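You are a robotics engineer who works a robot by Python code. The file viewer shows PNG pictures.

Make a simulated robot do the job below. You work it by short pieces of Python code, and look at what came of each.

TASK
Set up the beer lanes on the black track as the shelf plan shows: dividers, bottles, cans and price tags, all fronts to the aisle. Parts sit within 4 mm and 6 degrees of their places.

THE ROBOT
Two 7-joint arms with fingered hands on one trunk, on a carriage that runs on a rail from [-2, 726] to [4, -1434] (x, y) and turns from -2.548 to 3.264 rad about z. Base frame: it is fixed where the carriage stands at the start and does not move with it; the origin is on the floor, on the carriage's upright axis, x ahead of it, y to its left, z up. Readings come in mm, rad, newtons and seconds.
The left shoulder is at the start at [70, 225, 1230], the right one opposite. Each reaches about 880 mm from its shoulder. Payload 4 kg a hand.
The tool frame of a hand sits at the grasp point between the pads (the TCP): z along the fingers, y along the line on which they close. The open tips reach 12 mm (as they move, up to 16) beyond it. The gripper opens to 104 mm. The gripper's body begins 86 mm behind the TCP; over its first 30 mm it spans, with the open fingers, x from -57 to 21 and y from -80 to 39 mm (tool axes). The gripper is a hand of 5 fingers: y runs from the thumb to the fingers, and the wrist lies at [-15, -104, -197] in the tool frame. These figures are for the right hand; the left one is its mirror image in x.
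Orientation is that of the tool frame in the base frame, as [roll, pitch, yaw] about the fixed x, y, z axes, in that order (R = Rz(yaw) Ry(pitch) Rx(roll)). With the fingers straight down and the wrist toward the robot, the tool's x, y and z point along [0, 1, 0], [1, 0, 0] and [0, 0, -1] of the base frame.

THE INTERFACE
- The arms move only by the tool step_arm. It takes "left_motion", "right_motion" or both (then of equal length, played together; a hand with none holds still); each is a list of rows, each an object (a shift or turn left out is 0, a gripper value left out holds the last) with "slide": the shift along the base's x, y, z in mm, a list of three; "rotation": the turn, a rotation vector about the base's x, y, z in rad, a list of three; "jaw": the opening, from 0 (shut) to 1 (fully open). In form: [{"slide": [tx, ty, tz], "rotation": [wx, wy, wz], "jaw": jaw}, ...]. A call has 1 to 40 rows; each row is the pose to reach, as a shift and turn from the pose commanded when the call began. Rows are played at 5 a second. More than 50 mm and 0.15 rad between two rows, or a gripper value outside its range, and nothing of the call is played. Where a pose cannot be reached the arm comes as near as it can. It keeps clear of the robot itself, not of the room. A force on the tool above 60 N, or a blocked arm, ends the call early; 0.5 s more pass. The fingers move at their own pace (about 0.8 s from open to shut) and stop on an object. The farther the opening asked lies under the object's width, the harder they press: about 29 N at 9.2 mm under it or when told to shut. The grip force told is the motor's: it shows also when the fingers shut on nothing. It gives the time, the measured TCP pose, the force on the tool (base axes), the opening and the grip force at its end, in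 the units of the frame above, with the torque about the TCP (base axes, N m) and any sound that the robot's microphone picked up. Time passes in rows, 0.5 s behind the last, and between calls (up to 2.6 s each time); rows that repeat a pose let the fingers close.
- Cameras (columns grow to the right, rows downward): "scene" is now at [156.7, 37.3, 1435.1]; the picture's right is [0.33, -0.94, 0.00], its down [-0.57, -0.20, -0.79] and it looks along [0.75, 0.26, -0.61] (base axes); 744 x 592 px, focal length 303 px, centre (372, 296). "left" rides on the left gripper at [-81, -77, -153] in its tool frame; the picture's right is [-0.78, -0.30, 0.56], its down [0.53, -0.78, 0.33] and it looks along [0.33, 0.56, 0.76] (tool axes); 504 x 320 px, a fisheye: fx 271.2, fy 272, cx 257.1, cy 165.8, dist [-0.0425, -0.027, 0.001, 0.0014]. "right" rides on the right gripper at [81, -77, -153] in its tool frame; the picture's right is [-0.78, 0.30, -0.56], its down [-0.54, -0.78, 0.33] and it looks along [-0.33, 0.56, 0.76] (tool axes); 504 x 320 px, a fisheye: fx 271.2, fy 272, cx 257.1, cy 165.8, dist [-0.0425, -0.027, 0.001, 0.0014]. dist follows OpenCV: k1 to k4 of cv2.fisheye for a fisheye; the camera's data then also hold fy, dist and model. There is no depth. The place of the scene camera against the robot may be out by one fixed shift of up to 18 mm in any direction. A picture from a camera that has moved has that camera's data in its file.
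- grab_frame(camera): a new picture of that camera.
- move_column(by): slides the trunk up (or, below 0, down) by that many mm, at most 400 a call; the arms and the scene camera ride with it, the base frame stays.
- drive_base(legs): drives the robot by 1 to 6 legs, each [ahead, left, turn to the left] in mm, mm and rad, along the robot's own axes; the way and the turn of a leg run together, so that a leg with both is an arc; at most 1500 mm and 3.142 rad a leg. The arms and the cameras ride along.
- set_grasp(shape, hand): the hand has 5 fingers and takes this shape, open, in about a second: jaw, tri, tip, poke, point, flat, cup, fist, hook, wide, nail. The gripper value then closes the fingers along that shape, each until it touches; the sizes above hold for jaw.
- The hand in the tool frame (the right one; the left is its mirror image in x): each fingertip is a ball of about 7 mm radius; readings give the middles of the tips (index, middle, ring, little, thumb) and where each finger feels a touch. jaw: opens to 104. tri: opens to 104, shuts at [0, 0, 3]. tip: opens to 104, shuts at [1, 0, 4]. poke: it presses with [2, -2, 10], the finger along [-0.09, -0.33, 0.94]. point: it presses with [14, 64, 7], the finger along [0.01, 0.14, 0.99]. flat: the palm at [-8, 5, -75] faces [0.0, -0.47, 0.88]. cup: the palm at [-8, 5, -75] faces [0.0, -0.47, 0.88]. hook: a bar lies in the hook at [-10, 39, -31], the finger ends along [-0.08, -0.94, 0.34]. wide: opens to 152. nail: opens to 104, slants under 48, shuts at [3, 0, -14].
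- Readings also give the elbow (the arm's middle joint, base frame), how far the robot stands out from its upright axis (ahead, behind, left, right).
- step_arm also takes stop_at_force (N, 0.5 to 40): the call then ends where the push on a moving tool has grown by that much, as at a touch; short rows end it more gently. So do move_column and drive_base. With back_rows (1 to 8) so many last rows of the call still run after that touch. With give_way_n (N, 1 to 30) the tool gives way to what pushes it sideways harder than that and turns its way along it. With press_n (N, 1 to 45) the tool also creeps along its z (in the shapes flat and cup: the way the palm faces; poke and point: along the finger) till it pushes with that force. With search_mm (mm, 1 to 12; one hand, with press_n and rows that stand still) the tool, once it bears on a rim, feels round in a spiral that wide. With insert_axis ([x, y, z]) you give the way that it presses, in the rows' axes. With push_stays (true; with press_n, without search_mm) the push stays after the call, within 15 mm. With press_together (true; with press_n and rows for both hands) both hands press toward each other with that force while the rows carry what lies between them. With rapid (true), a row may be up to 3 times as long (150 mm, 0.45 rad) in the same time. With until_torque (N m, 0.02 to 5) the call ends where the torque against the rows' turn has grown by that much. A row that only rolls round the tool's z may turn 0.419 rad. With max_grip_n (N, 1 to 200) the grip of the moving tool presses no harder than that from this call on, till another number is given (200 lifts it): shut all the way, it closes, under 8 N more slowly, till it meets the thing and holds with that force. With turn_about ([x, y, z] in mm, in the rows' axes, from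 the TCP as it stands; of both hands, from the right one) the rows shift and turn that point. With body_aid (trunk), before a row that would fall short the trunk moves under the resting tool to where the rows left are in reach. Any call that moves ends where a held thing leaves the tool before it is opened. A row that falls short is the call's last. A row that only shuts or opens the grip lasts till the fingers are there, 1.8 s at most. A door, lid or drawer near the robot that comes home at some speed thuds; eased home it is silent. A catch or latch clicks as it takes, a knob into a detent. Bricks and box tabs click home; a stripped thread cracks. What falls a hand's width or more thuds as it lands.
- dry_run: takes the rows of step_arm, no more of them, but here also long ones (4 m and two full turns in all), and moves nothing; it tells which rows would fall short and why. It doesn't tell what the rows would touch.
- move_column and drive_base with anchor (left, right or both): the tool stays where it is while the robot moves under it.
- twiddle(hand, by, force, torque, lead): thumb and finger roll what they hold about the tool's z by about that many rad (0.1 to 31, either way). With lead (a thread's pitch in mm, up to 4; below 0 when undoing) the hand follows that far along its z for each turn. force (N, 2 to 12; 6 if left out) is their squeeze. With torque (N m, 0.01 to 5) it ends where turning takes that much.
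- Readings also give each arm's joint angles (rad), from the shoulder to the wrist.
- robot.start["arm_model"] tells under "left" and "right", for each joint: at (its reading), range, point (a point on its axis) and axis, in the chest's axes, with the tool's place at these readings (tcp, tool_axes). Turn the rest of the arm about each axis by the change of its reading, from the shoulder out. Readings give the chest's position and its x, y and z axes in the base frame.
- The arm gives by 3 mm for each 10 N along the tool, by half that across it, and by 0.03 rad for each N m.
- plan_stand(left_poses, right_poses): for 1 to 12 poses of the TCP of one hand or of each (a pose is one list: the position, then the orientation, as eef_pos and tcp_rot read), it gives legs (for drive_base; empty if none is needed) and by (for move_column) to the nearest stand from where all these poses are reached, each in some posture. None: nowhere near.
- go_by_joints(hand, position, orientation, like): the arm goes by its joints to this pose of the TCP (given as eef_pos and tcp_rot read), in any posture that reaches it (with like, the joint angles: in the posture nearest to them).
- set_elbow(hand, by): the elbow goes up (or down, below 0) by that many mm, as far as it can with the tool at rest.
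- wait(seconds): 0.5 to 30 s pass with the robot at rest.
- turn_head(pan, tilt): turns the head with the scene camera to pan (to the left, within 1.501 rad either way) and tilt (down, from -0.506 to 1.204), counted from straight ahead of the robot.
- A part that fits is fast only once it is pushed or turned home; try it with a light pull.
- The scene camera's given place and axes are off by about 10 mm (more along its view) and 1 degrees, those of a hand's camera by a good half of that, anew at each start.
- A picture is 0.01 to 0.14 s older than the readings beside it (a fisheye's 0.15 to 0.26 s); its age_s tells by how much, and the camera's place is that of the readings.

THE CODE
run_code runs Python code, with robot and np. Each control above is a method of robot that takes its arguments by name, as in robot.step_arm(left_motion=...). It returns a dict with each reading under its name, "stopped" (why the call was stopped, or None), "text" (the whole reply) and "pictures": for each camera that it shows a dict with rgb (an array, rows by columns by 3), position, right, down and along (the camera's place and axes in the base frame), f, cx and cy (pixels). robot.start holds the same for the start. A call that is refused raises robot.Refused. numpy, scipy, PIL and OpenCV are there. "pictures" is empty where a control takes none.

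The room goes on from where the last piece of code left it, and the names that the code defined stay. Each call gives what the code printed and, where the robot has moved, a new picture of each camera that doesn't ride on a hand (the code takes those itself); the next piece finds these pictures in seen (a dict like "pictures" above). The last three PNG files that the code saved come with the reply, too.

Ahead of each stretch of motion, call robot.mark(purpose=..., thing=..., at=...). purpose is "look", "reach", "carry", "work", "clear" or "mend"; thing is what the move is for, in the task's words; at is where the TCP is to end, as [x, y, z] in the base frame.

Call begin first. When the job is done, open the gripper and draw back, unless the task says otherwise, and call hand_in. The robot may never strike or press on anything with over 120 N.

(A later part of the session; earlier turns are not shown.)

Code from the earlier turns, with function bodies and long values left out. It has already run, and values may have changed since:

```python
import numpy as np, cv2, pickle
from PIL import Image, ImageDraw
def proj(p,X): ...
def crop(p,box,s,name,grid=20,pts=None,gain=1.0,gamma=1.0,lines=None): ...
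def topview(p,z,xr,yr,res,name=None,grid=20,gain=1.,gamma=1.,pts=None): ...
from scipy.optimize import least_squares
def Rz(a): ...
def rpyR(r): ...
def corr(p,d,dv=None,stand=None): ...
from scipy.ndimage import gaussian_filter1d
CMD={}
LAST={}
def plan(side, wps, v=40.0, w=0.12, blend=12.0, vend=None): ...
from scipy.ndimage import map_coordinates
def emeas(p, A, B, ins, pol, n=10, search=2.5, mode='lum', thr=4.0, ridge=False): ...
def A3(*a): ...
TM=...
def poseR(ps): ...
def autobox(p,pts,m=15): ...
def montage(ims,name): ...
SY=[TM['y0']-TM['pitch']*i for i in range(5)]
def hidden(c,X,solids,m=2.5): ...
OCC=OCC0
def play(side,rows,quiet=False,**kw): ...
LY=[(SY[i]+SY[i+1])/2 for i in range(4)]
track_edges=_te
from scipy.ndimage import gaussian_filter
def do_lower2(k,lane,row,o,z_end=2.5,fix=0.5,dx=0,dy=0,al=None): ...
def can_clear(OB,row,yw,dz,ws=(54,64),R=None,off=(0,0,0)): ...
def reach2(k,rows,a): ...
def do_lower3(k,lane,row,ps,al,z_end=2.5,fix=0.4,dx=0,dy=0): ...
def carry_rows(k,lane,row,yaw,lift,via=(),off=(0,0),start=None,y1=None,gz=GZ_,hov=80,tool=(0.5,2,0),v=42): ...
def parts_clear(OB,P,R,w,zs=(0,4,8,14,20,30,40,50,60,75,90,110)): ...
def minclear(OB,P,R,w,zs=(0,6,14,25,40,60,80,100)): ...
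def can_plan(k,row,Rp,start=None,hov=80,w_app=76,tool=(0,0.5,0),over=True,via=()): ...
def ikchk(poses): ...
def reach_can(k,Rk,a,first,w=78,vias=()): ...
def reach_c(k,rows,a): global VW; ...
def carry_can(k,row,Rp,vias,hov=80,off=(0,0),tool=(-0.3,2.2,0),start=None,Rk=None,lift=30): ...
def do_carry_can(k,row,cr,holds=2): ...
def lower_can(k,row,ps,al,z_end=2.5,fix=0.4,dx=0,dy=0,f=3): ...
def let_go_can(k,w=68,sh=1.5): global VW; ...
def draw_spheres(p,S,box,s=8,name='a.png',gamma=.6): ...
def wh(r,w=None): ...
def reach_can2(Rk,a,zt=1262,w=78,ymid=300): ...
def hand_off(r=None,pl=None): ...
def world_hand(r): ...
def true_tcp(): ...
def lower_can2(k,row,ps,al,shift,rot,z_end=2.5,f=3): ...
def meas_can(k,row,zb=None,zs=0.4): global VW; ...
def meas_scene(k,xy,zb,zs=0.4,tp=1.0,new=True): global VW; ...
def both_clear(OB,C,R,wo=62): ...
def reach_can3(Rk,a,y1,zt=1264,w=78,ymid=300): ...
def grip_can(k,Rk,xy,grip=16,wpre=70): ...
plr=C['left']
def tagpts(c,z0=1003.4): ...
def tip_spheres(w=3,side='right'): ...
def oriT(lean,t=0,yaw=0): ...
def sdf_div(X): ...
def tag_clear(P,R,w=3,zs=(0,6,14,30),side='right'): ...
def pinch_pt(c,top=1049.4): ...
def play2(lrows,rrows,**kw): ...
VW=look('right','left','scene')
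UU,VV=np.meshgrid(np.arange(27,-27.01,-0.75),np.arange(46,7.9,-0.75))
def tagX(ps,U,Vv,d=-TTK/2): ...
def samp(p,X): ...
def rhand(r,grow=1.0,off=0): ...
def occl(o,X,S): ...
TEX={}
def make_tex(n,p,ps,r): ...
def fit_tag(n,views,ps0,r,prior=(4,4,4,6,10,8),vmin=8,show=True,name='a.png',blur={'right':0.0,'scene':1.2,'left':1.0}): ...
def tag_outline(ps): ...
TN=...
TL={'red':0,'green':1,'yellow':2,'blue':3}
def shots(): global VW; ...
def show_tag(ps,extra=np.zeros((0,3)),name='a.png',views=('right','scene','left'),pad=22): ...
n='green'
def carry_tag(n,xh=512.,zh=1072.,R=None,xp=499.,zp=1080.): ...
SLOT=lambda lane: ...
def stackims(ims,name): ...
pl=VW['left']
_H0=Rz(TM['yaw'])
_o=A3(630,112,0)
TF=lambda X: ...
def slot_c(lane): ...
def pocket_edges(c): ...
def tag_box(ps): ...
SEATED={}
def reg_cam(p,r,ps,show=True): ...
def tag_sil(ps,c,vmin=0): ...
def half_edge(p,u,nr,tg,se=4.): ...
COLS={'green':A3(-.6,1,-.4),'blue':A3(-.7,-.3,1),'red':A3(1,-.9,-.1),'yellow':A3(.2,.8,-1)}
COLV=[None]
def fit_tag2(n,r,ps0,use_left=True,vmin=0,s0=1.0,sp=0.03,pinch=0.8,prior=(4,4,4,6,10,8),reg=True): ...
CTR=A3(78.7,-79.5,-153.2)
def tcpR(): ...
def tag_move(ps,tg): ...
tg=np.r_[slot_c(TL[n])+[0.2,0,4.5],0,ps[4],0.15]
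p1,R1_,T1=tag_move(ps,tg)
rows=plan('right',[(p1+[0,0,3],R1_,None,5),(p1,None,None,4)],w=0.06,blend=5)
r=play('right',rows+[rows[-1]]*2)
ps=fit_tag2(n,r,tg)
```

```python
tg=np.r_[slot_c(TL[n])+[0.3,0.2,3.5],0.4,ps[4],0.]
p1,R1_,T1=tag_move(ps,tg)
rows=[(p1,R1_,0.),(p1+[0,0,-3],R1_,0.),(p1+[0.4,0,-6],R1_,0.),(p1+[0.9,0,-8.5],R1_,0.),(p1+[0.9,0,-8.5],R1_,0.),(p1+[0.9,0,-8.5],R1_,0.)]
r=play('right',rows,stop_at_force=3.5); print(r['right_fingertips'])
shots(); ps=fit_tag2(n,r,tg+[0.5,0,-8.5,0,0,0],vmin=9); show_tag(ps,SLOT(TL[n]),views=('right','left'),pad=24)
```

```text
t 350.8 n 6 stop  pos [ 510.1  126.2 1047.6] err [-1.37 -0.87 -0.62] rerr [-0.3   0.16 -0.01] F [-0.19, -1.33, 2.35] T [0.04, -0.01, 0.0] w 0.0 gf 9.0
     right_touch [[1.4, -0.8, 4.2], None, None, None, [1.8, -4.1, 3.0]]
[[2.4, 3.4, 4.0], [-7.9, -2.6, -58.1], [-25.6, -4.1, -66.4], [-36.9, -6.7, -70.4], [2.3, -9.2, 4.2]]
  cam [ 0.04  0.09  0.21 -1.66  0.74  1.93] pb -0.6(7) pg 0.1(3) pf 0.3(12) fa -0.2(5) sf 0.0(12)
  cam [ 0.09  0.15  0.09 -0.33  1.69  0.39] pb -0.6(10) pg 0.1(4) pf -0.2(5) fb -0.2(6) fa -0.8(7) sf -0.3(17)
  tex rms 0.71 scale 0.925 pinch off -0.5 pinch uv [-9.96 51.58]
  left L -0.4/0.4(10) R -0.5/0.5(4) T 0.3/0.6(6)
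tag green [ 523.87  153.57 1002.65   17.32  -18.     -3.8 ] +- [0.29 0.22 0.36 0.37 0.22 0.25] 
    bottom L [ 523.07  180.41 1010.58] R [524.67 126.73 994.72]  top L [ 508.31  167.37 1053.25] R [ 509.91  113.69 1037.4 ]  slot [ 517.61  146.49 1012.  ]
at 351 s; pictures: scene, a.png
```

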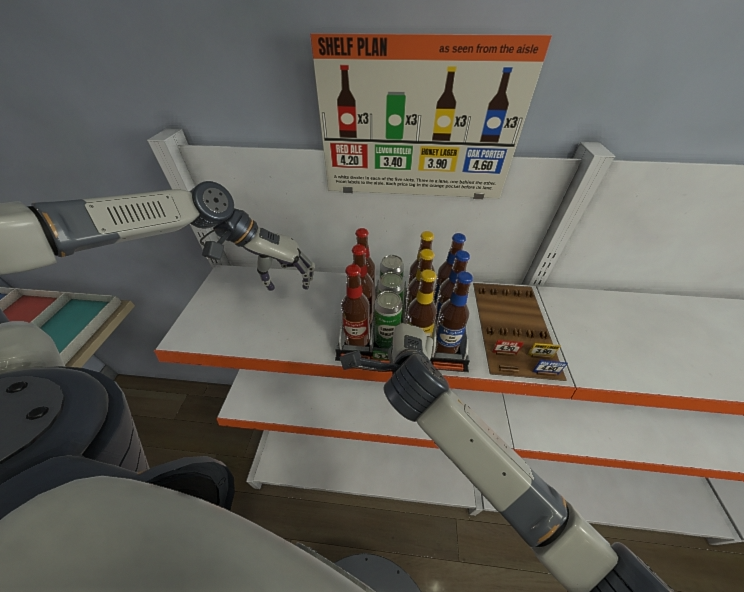

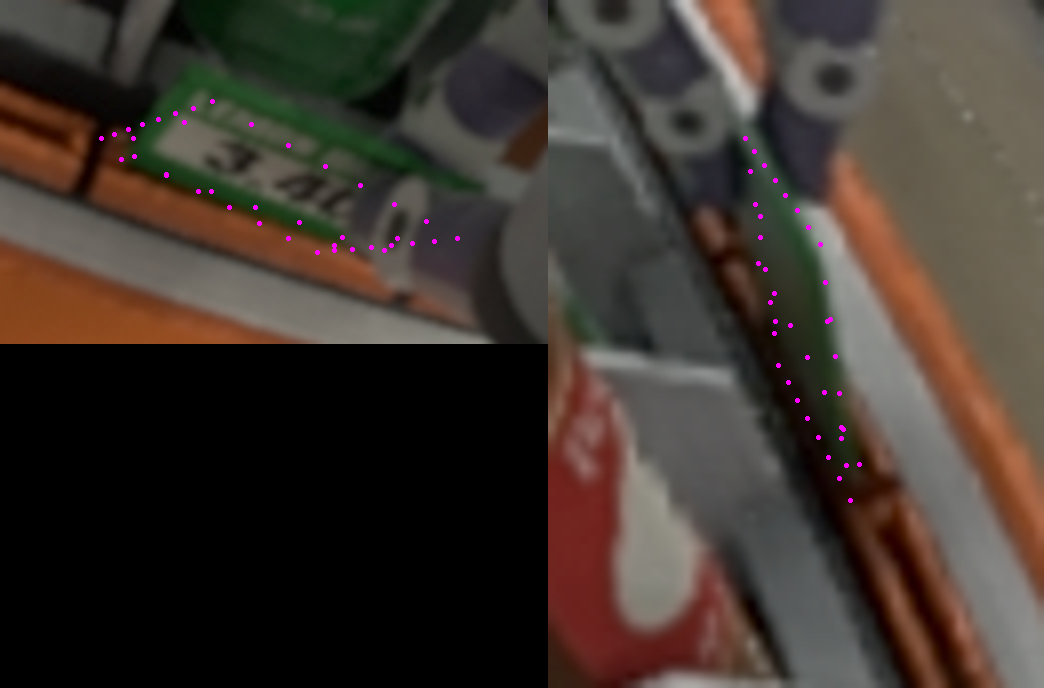

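```python
import io,contextlib
def best_tex(n,r,ps0,vmin=8):
    best=None; pr=VW['right']; T0,m0=TEX[n]; S=rhand(r,1.5)
    for ro in (-6,0,6,12):
        for dz in (0,3):
            g=ps0.copy(); piv=tagX(ps0,A3(-18),A3(40),0)[0]; g[3]+=ro; g[:3]+=piv-tagX(g,A3(-18),A3(40),0)[0]+[0,0,dz]
            x=fit_tag(n,{'right':pr},g,r,show=False,vmin=vmin,prior=(1,1,1,2,2,2))
            X=tagX(x,UU,VV); m=m0&~occl(pr['position'],X,S).reshape(UU.shape)&(VV>=vmin); c=np.corrcoef(samp(pr,X)[0][m].mean(1),T0[m].mean(1))[0,1]
            if best is None or c>best[0]: best=(c,x)
    print('ncc %.2f'%best[0],best[1]); return best[1]
g=best_tex(n,r,tg+[0.5,0,-7.5,0,0,0])
ps=fit_tag2(n,r,g,vmin=8,reg=False,prior=(2,2,2,3,3,3))
show_tag(ps,SLOT(TL[n]),views=('right','left'),pad=24)
b=autobox(VW['right'],tag_outline(ps),24); I1=crop(VW['right'],b,7,'b.png',grid=0,gamma=.65); b=autobox(VW['left'],tag_outline(ps),20); I2=crop(VW['left'],b,10,'b.png',grid=0,gamma=.55); montage([I1,I2],'b.png')
```

```text
ncc 0.78 [ 519.96  146.21 1008.37    2.18  -12.27   -2.27]
  tex rms 0.27 scale 0.985 pinch off -2.3 pinch uv [-15.97  37.96]
  left L -0.0/0.1(10) R -2.9/2.9(2) T 0.1/0.3(10)
tag green [ 518.38  146.69 1010.52    2.16  -12.3    -2.42] +- [0.25 0.15 0.28 0.31 0.22 0.24] 
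    bottom L [ 519.34  174.66 1011.55] R [ 517.42  118.73 1009.48]  top L [ 509.27  173.31 1057.44] R [ 507.35  117.38 1055.37]  slot [ 517.61  146.49 1012.  ]
at 351 s; pictures: a.png, b.png
```

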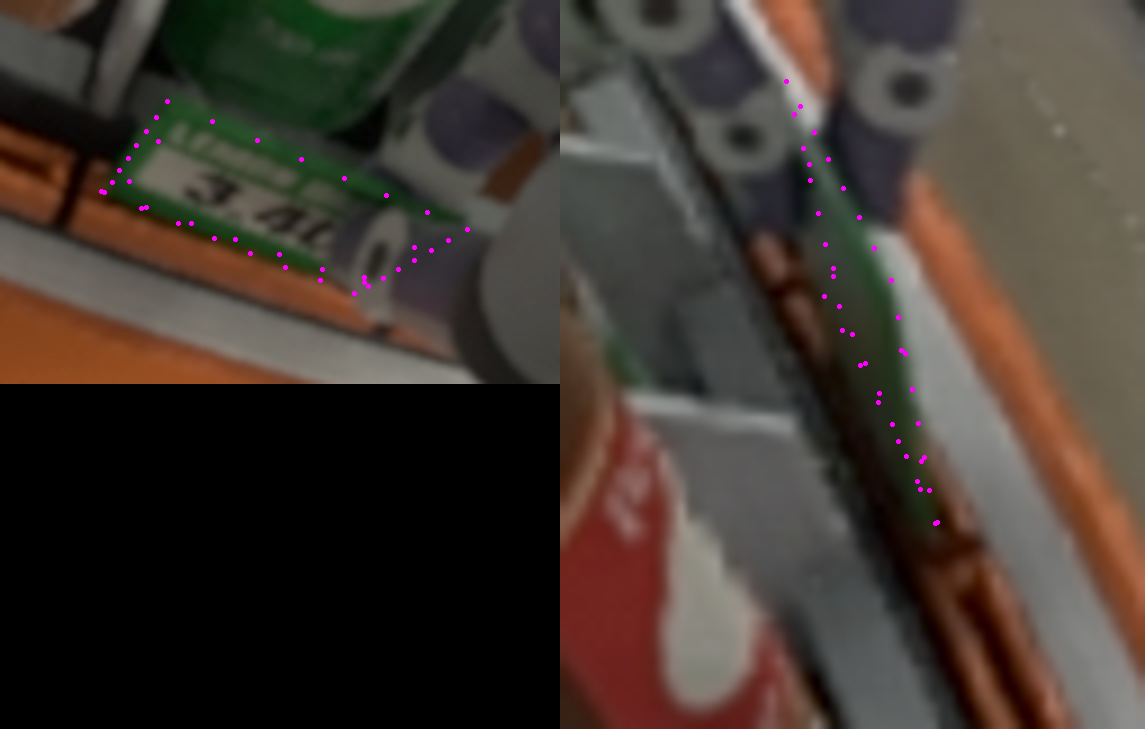

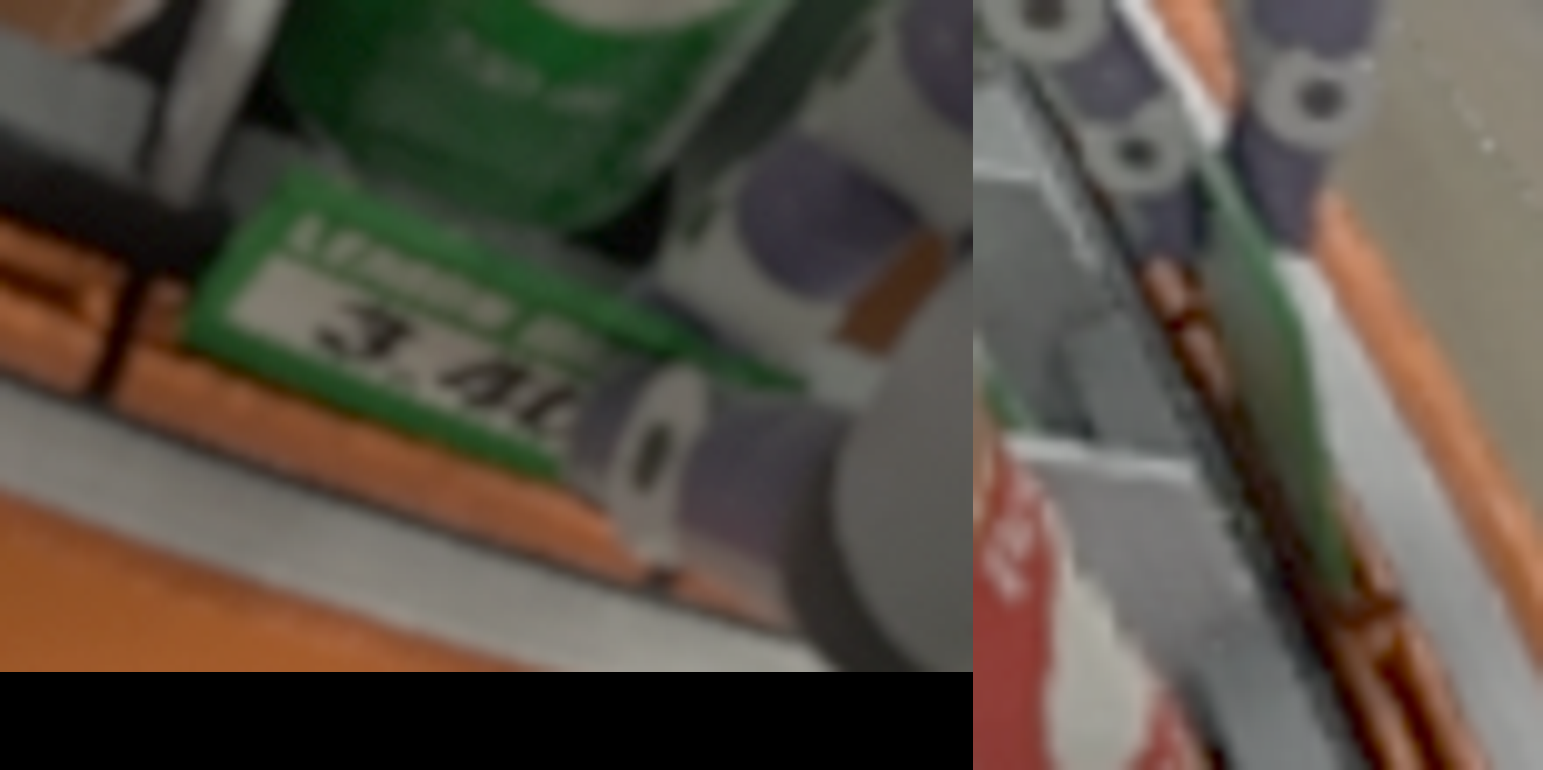

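```python
tg=np.r_[slot_c(TL[n])+[0.,-0.3,-0.3],1.0,ps[4],0.4]
p1,R1_,T1=tag_move(ps,tg); print(p1-CMD['right'][0])
robot.mark(purpose='work',thing=TN[n],at=(p1+[8,0,-9]).tolist())
rows=[(p1+[0,0,0.8],R1_,0.),(p1+[0,0,0.5],R1_,0.),(p1+[0.3,0,-2],R1_,0.),(p1+[0.8,0,-4.5],R1_,0.),(p1+[0.8,0,-4.5],R1_,0.),(p1+[0.8,0,-4.5],R1_,0.)]
r=play('right',rows); print(r['right_fingertips'])
shots(); ps=fit_tag2(n,r,tg+[0.3,0,-3.5,0,0,0],vmin=10,prior=(2,2,2,3,3,3)); show_tag(ps,SLOT(TL[n]),views=('right','left'),pad=24)
def raw(ps):
    b=autobox(VW['right'],tag_outline(ps),24); I1=crop(VW['right'],b,7,'b.png',grid=0,gamma=.65); ims=[I1]
    u=proj(VW['left'],tag_outline(ps))
    if u[:,1].mean()>3: b=autobox(VW['left'],tag_outline(ps),20); ims.append(crop(VW['left'],b,10,'b.png',grid=0,gamma=.55))
    montage(ims,'b.png')
raw(ps)
```

```text
[ 0.15 -0.11  1.58]
t 352.1 n 6 stop  pos [ 511.1  127.1 1046.1] err [-1.32  0.14  0.79] rerr [ 0.24 -0.16 -0.01] F [0.96, -0.85, 1.81] T [0.04, -0.02, 0.02] w 0.0 gf 8.9
     right_touch [[1.0, -0.8, 4.6], None, None, None, [1.7, -3.4, 3.3]]
[[2.3, 4.4, 3.6], [-7.9, -2.6, -58.1], [-25.6, -4.1, -66.4], [-36.9, -6.7, -70.4], [0.8, -9.6, 3.2]]
  cam [ 0.07  0.1   0.16 -2.02  0.83  1.42] pb -0.5(7) pg -0.0(3) pf 0.4(14) fa 0.2(5) sf 0.1(15)
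  cam [ 0.12  0.13  0.07 -0.4   1.36  0.31] pb -0.6(12) pg 0.0(4) pf -0.1(7) fb -0.2(6) fa -0.7(7) sf -0.3(17)
  tex rms 0.24 scale 0.984 pinch off -1.8 pinch uv [-16.4   38.76]
  left L 0.0/0.1(10) R -0.3/0.8(2) T 0.2/0.3(9)
tag green [ 518.49  145.61 1006.19   -0.48  -12.34   -0.73] +- [0.26 0.15 0.27 0.31 0.25 0.26] 
    bottom L [ 518.89  173.6  1005.96] R [ 518.08  117.61 1006.42]  top L [ 508.86  174.13 1051.88] R [ 508.04  118.13 1052.33]  slot [ 517.61  146.49 1012.  ]
at 352 s; pictures: scene, a.png, b.png
```

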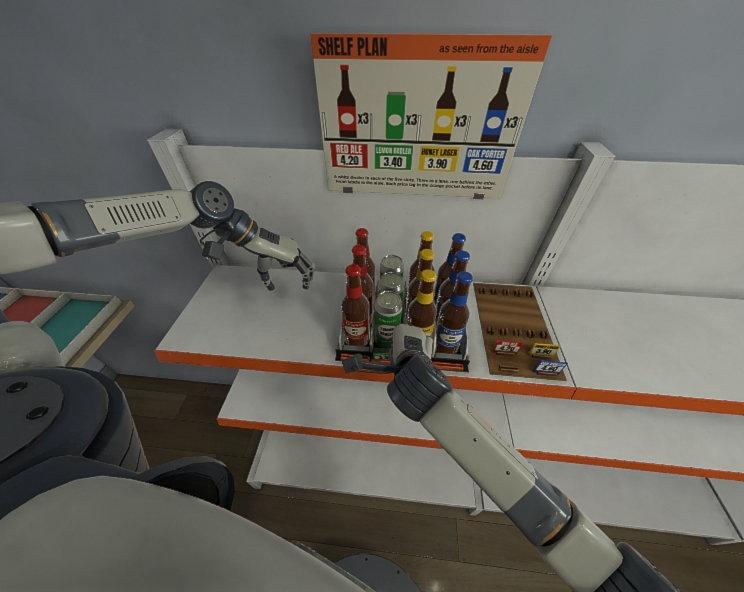

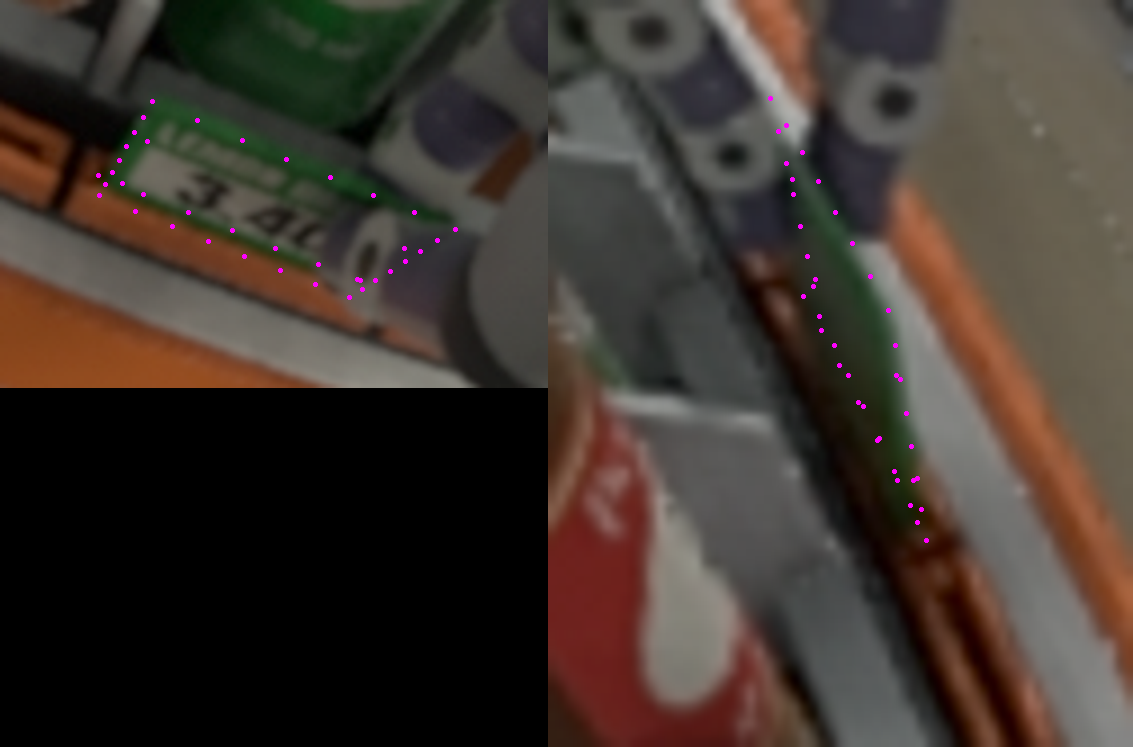

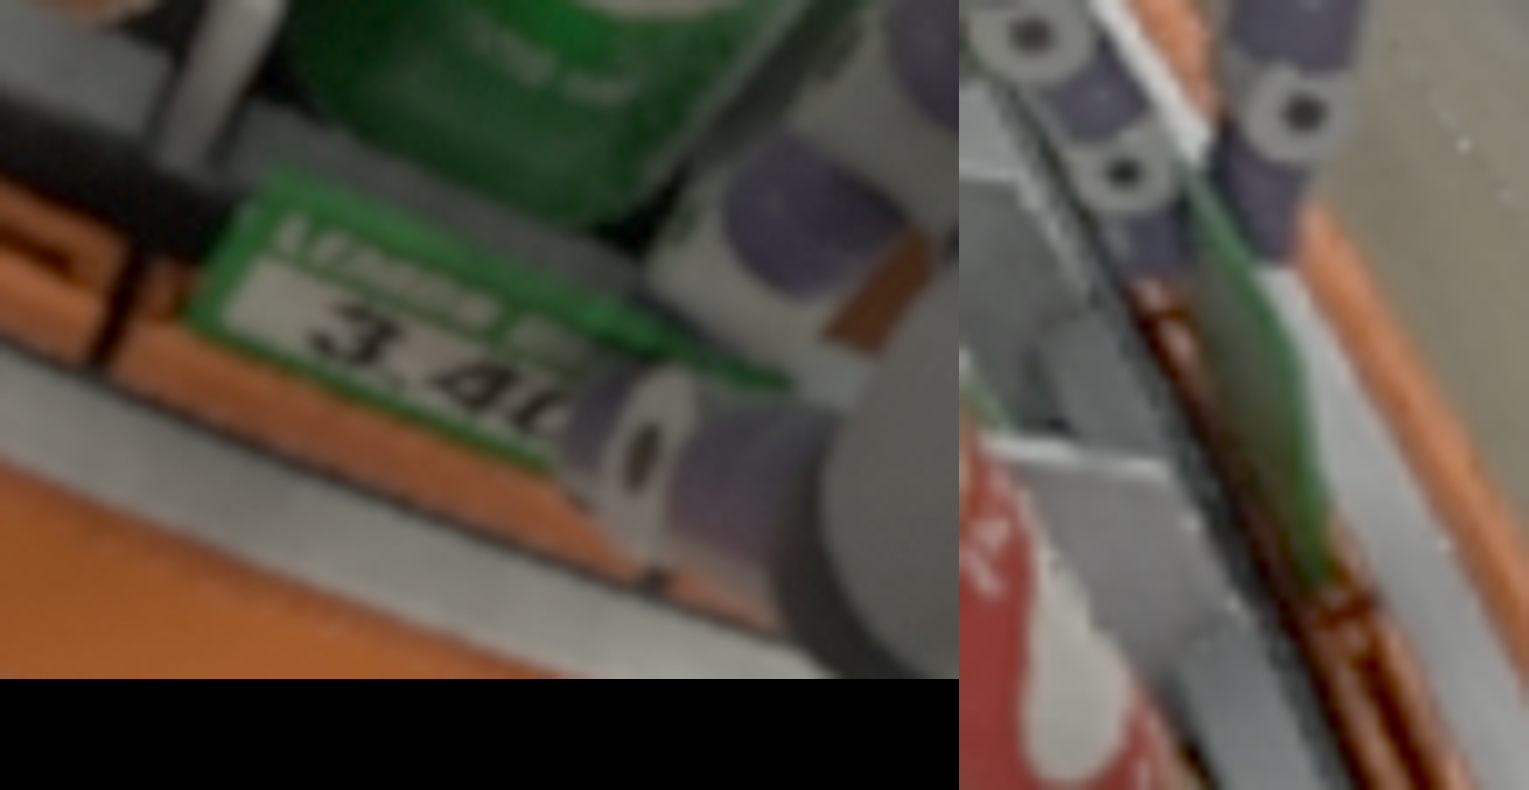

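```python
import inspect
shots(); r=LAST['r']
ps=fit_tag2(n,r,ps,vmin=10,prior=(2,2,2,3,3,3)); show_tag(ps); raw(ps)
print(slot_c(1), r['right_contact_force'], r['right_width'], r['right_gripper_force'])
sc=slot_c(1)
for tg in ([sc[0],sc[1],1004.5,0,-7,0],[sc[0],sc[1],1003.0,0,-2,0],[sc[0],sc[1],1002.7,0,0,0]):
    p,R,T=tag_move(ps,np.array(tg,float)); print(tg,p-CMD['right'][0],T,tag_clear(T,R,3,zs=(0,)),tag_clear(T,R,12,zs=(0,)))
```

```text
cam [ 0.07  0.11  0.16 -1.81  0.77  1.04] pb -0.6(7) pg 0.1(3) pf 0.4(14) fa 0.0(5) sf 0.1(15)
  cam [ 0.13  0.12  0.04 -0.45  1.34  0.31] pb -0.7(12) pg 0.0(4) pf -0.2(7) fb -0.3(6) fa -0.7(7) sf -0.3(17)
  tex rms 0.24 scale 0.984 pinch off -1.7 pinch uv [-16.42  38.52]
  left L -0.1/0.1(10) R 0.0/0.5(3) T 0.2/0.2(8)
tag green [ 518.53  145.62 1006.04   -0.44  -12.37   -0.65] +- [0.24 0.15 0.26 0.32 0.24 0.25] 
    bottom L [ 518.9   173.62 1005.83] R [ 518.17  117.63 1006.25]  top L [ 508.83  174.09 1051.74] R [ 508.11  118.1  1052.16]  slot [ 517.61  146.49 1012.  ]
[ 517.61  146.49 1012.  ] [-0.5, -1.6, 2.9] 0.0 8.9
[np.float64(517.6119234943969), np.float64(146.48963904599646), 1004.5, 0, -7, 0] [ 3.18  0.45 -1.07] [ 513.07  127.76 1045.98] {'idx': (4.5, 'div', -11), 'ring': (7.4, 'yM', -78), 'mid': (10.4, 'yM', -80)} {'idx': (3.6, 'div', -15), 'ring': (7.4, 'yM', -78), 'mid': (10.4, 'yM', -80)}
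[np.float64(517.6119234943969), np.float64(146.48963904599646), 1003.0, 0, -2, 0] [ 6.81  0.45 -2.34] [ 516.71  127.76 1044.71] {'ring': (-2.6, 'yM', -78), 'mid': (1.6, 'yM', -80), 'palm': (1.8, 'yM', -88)} {'ring': (-2.6, 'yM', -78), 'idx': (1.5, 'c2', -34), 'mid': (1.6, 'yM', -80)}
[np.float64(517.6119234943969), np.float64(146.48963904599646), 1002.7, 0, 0, 0] [ 8.27  0.45 -2.63] [ 518.16  127.76 1044.42] {'ring': (-6.5, 'yM', -78), 'palm': (-2.2, 'yM', -88), 'mid': (-1.6, 'yM', -80)} {'ring': (-6.5, 'yM', -78), 'palm': (-2.2, 'yM', -88), 'mid': (-1.6, 'yM', -80)}
at 352 s; pictures: a.png, b.png
```

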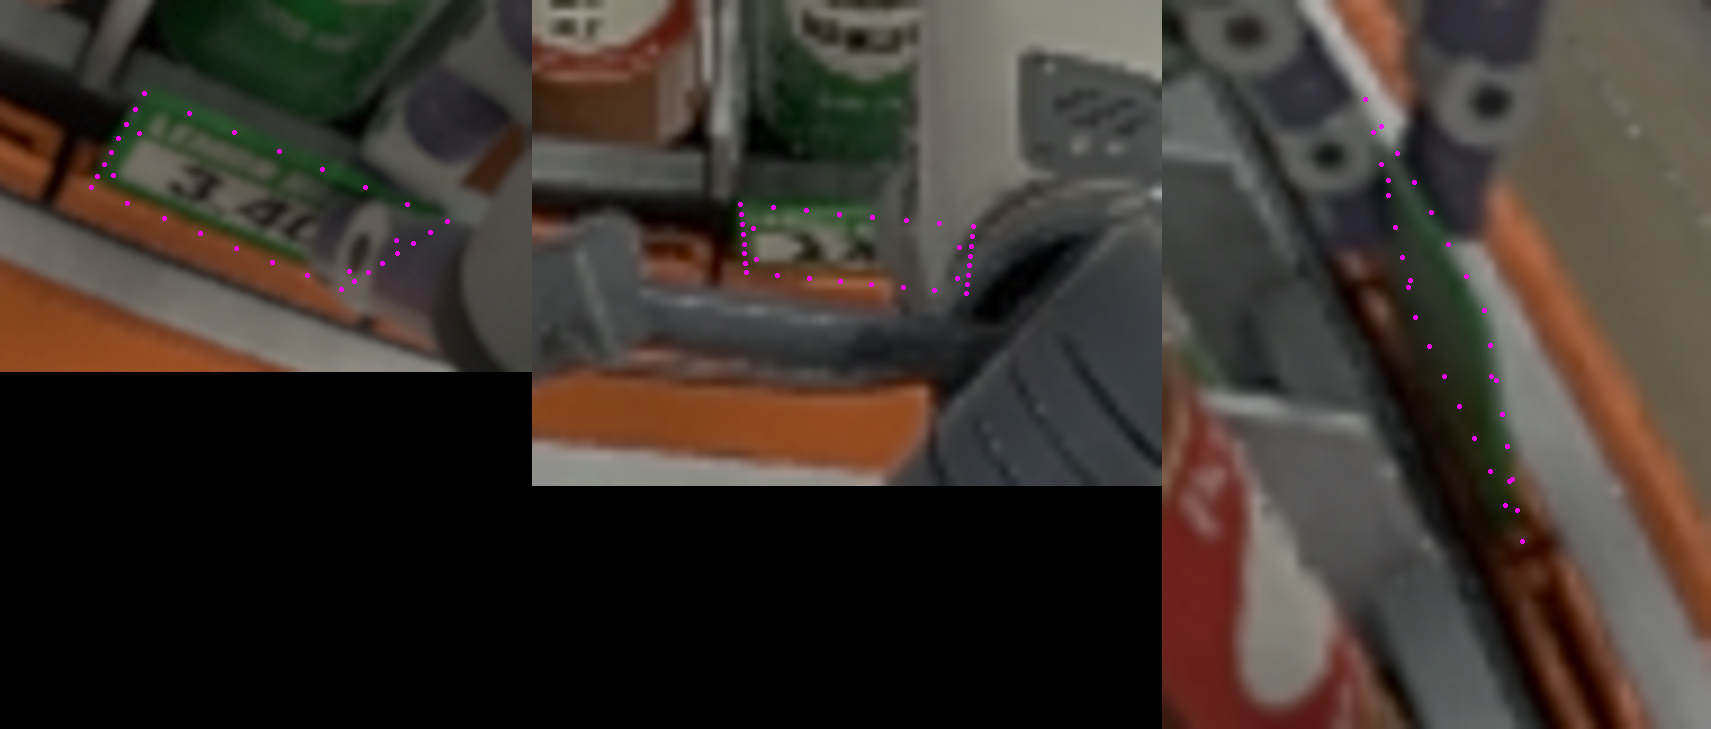

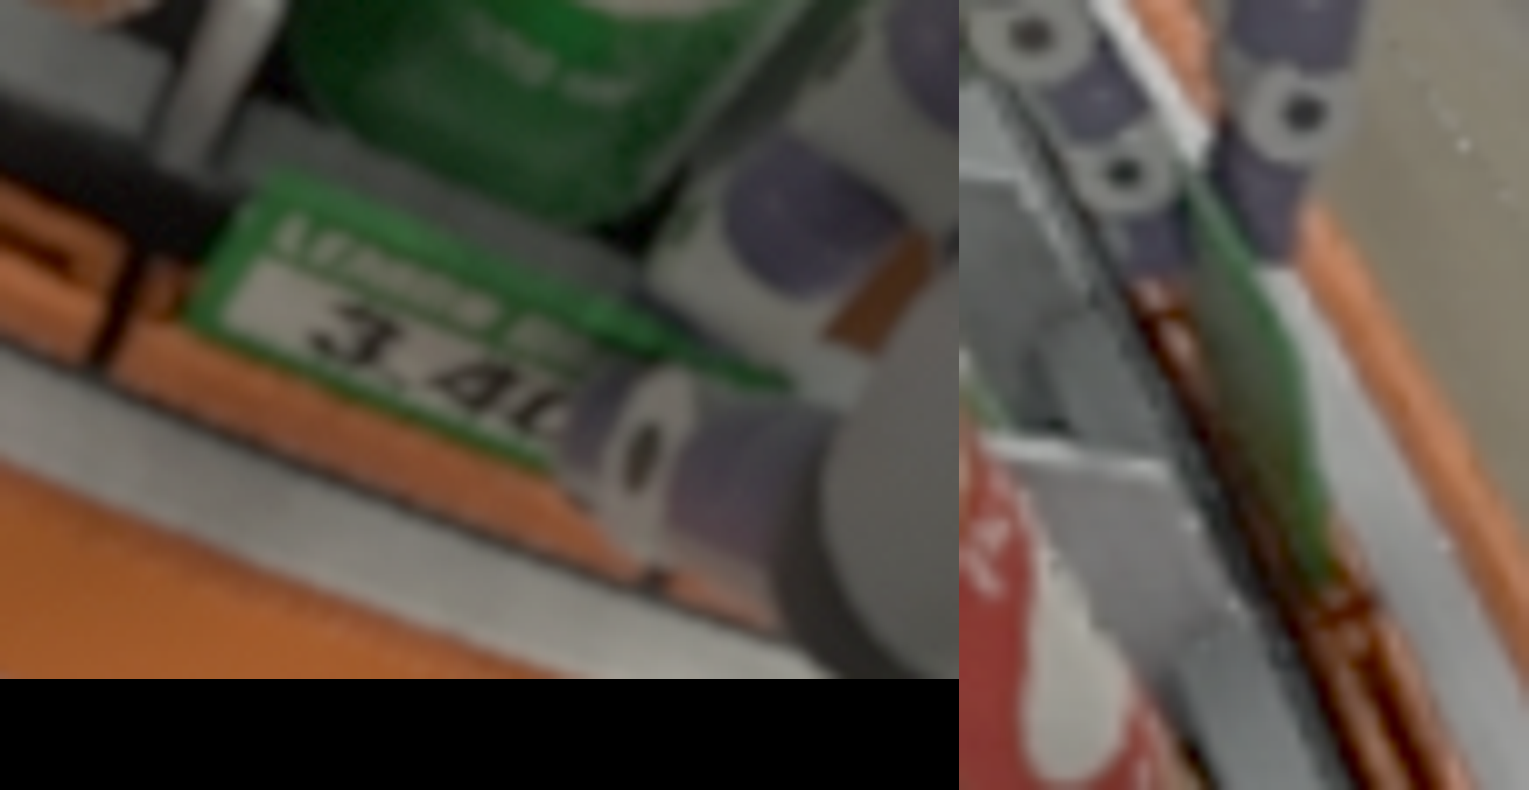

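```python
T=tcpR(); p,R=CMD['right']
for d in ([3,.3,-1],[6,.5,-2.5],[7.5,.5,-3.5]): print(d,tag_clear(T+d,R,3,zs=(0,)),tag_clear(T+d,R,12,zs=(0,)))
robot.mark(purpose='work',thing='Lemon Radler price tag',at=list(p+[6,.5,-3]))
rows=[(p+A3(*d),R,0.) for d in ([1.5,.1,-.3],[3,.3,-1],[4.5,.4,-2],[6,.5,-3])]
r=play('right',rows+[rows[-1]],stop_at_force=8)
shots(); g=ps.copy(); g[2]-=2; g[4]+=8; ps=fit_tag2(n,r,g,vmin=11,prior=(2,2,2,3,3,3)); show_tag(ps); raw(ps)
```

```text
[3, 0.3, -1] {'idx': (4.7, 'div', -8), 'ring': (14.5, 'yM', -42), 'thumb': (15.9, 'div', 3)} {'idx': (3.9, 'div', -11), 'ring': (14.5, 'yM', -42), 'mid': (17.1, 'div', -32)}
[6, 0.5, -2.5] {'idx': (4.5, 'div', -11), 'ring': (11.7, 'yM', -51), 'thumb': (12.9, 'div', 3)} {'idx': (3.6, 'div', -15), 'ring': (11.7, 'yM', -51), 'mid': (13.9, 'div', -32)}
[7.5, 0.5, -3.5] {'idx': (4.0, 'div', -15), 'ring': (10.2, 'yM', -51), 'thumb': (11.4, 'div', 3)} {'idx': (3.6, 'div', -15), 'ring': (10.2, 'yM', -51), 'mid': (12.2, 'div', -32)}
t 353.4 n 5 stop  pos [ 517.4  126.1 1042.4] err [-1.02 -1.36  0.09] rerr [ 0.19  0.07 -0.03] F [-1.6, -0.3, 1.3] T [-0.01, 0.1, 0.03] w 0.0 gf 8.8
     right_touch [[2.2, 0.7, -1.0], None, None, None, [1.0, -4.3, 3.8]]
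  cam [ 0.07  0.12  0.17 -0.94  0.86  0.59] pb -0.7(7) pg -0.0(3) pf 0.4(15) fa -0.2(5) sf 0.1(17)
  cam [ 0.08  0.06 -0.02  0.1   4.08  0.43] pb -0.6(10) pg 0.1(4) pf -0.1(10) fb -0.1(5) fa -0.7(7) sf -0.3(17)
  tex rms 0.23 scale 0.991 pinch off -1.8 pinch uv [-16.63  37.82]
  left L -0.3/0.6(10) R -0.3/0.5(2) T 0.5/0.5(8)
tag green [ 518.27  146.63 1003.57   -0.53   -3.23   -0.07] +- [0.3  0.17 0.3  0.35 0.34 0.32] 
    bottom L [ 518.32  174.63 1003.32] R [ 518.22  118.63 1003.83]  top L [ 515.67  175.06 1050.24] R [ 515.58  119.06 1050.75]  slot [ 517.61  146.49 1012.  ]
at 353 s; pictures: scene, a.png, b.png
```

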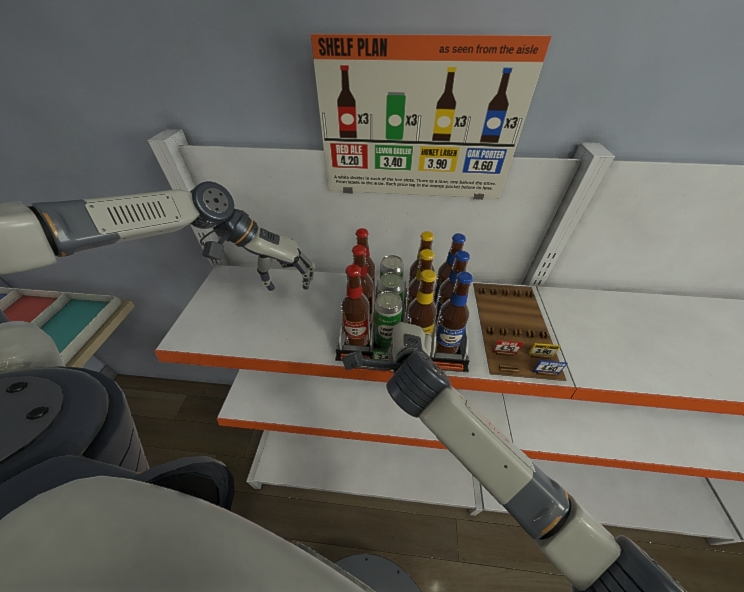

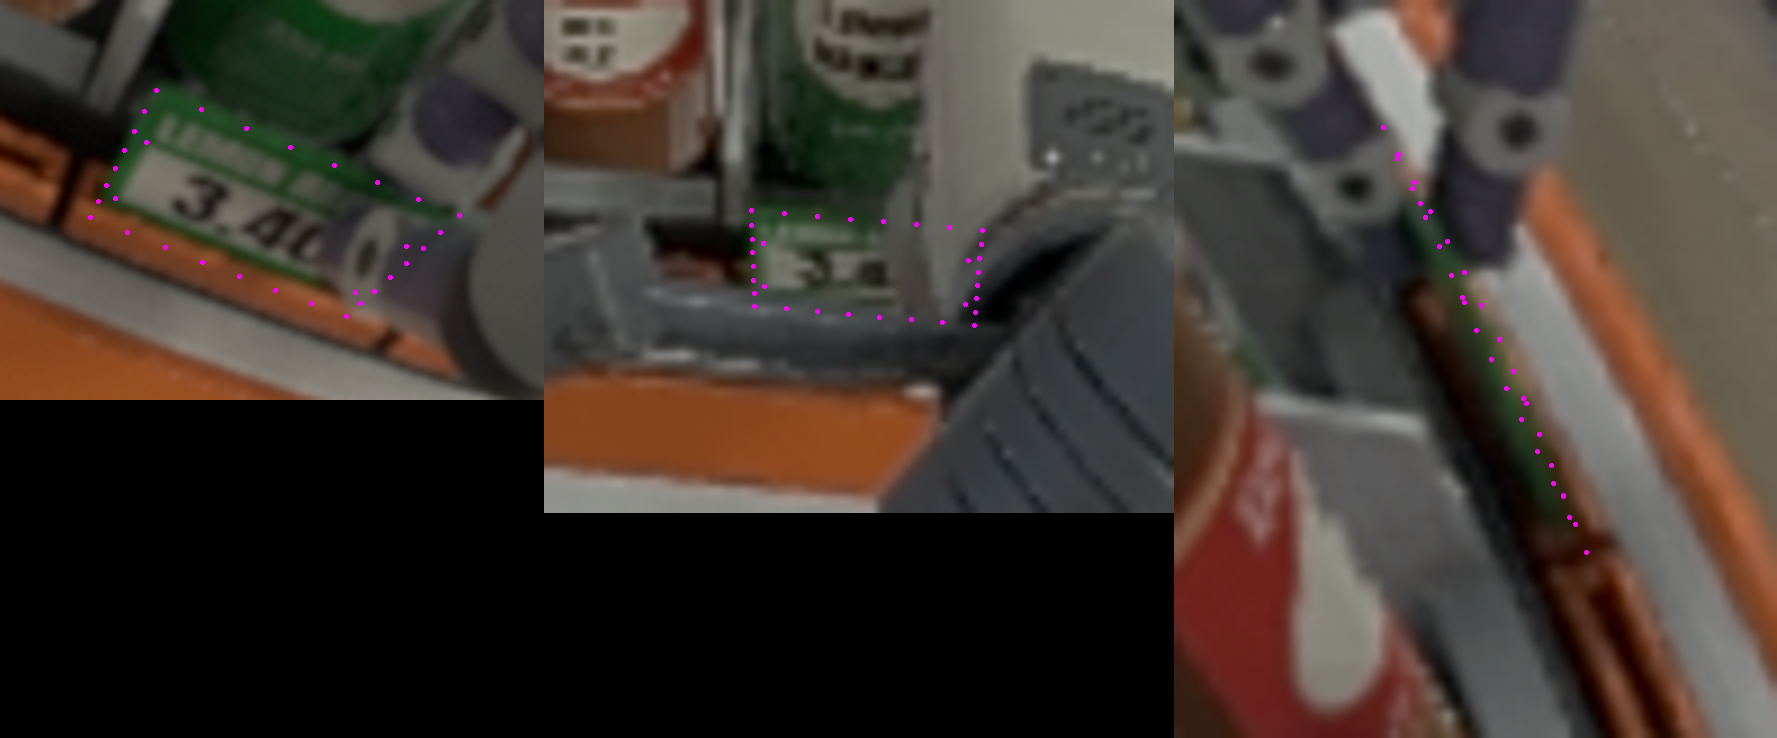

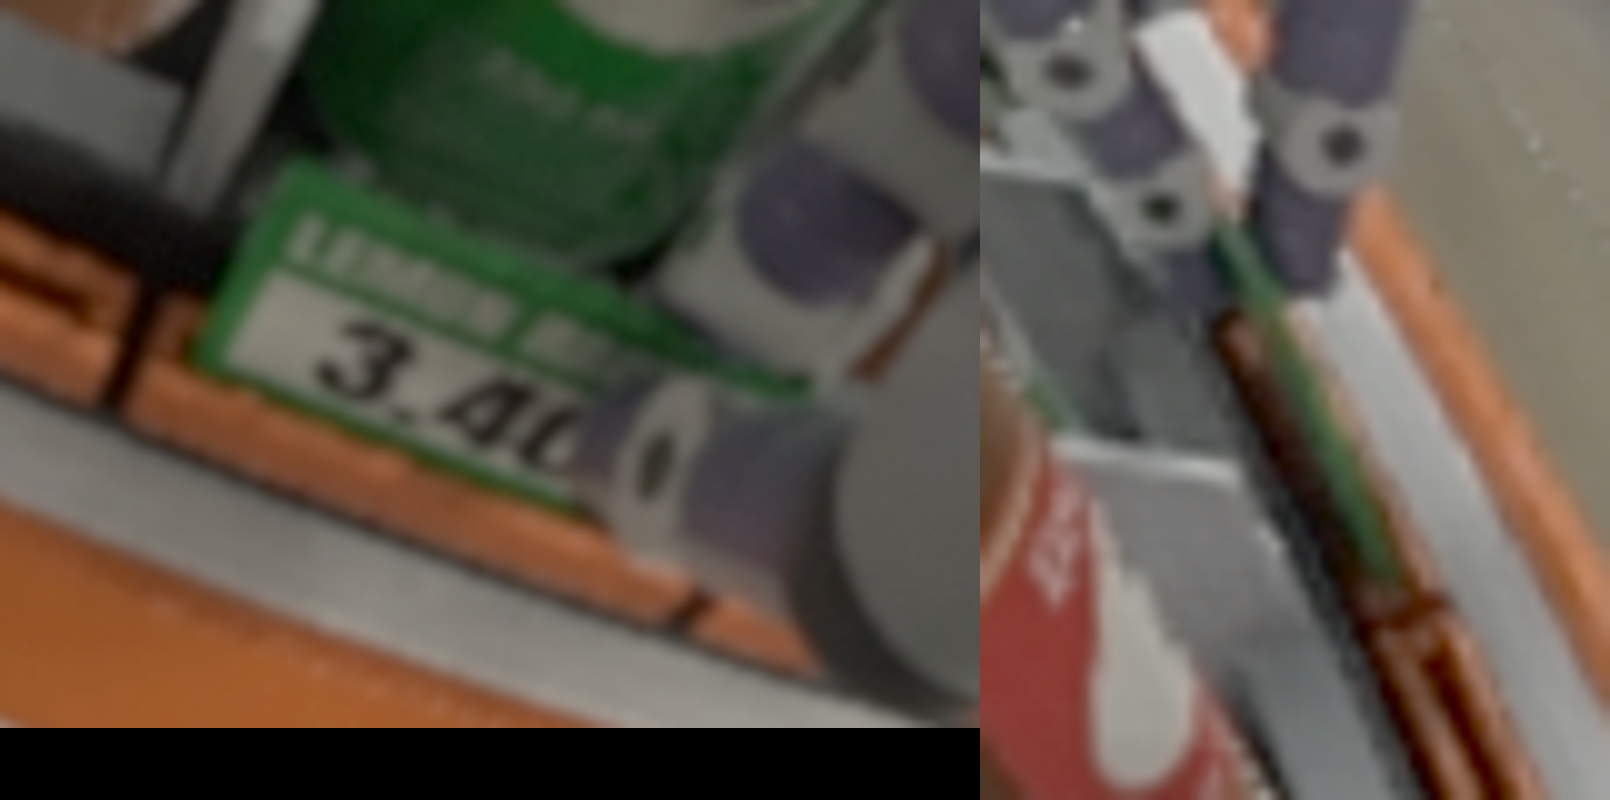

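```python
p,R=CMD['right']
robot.mark(purpose='work',thing='Lemon Radler price tag',at=list(p+[2,0,-3]))
rows=[(p+A3(*d),R,0.) for d in ([.8,0,-1],[1.5,0,-2],[2,0,-3])]
r=play('right',rows+[rows[-1]],stop_at_force=6)
shots(); g=ps.copy(); g[2]-=1; g[4]+=2.5; ps=fit_tag2(n,r,g,vmin=12,prior=(2,2,2,3,3,3)); show_tag(ps); raw(ps)
```

```text
t 354.5 n 4 stop  pos [ 519.   127.1 1043.2] err [-1.42 -0.36  3.89] rerr [-0.21  0.09  0.03] F [-3.5, -0.9, 6.0] T [-0.03, 0.16, 0.01] w 0.0 gf 9.0
     right_touch [[1.9, 1.4, -3.6], None, None, None, [1.4, -3.1, 3.7]]
  cam [ 0.26  0.1   0.02 -3.07  0.8   1.61] pb -0.6(7) pg -0.0(3) pf 0.3(17) fa 0.2(5) sf 0.1(16)
  cam [ 0.26  0.03 -0.01  0.44  0.77  0.19] pb -0.5(11) pg 0.1(5) pf -0.1(10) fb 0.0(5) fa -0.8(7) sf -0.4(17)
  tex rms 0.23 scale 0.994 pinch off -2.0 pinch uv [-17.22  37.01]
  left L -0.3/0.3(10) R -0.7/0.7(1) T 0.4/0.4(10)
tag green [ 517.92  147.34 1004.18    0.13   -1.59    0.56] +- [0.3  0.16 0.27 0.35 0.36 0.32] 
    bottom L [ 517.64  175.33 1004.24] R [ 518.19  119.34 1004.12]  top L [ 516.34  175.22 1051.22] R [ 516.89  119.22 1051.1 ]  slot [ 517.61  146.49 1012.  ]
at 355 s; pictures: scene, a.png, b.png
```

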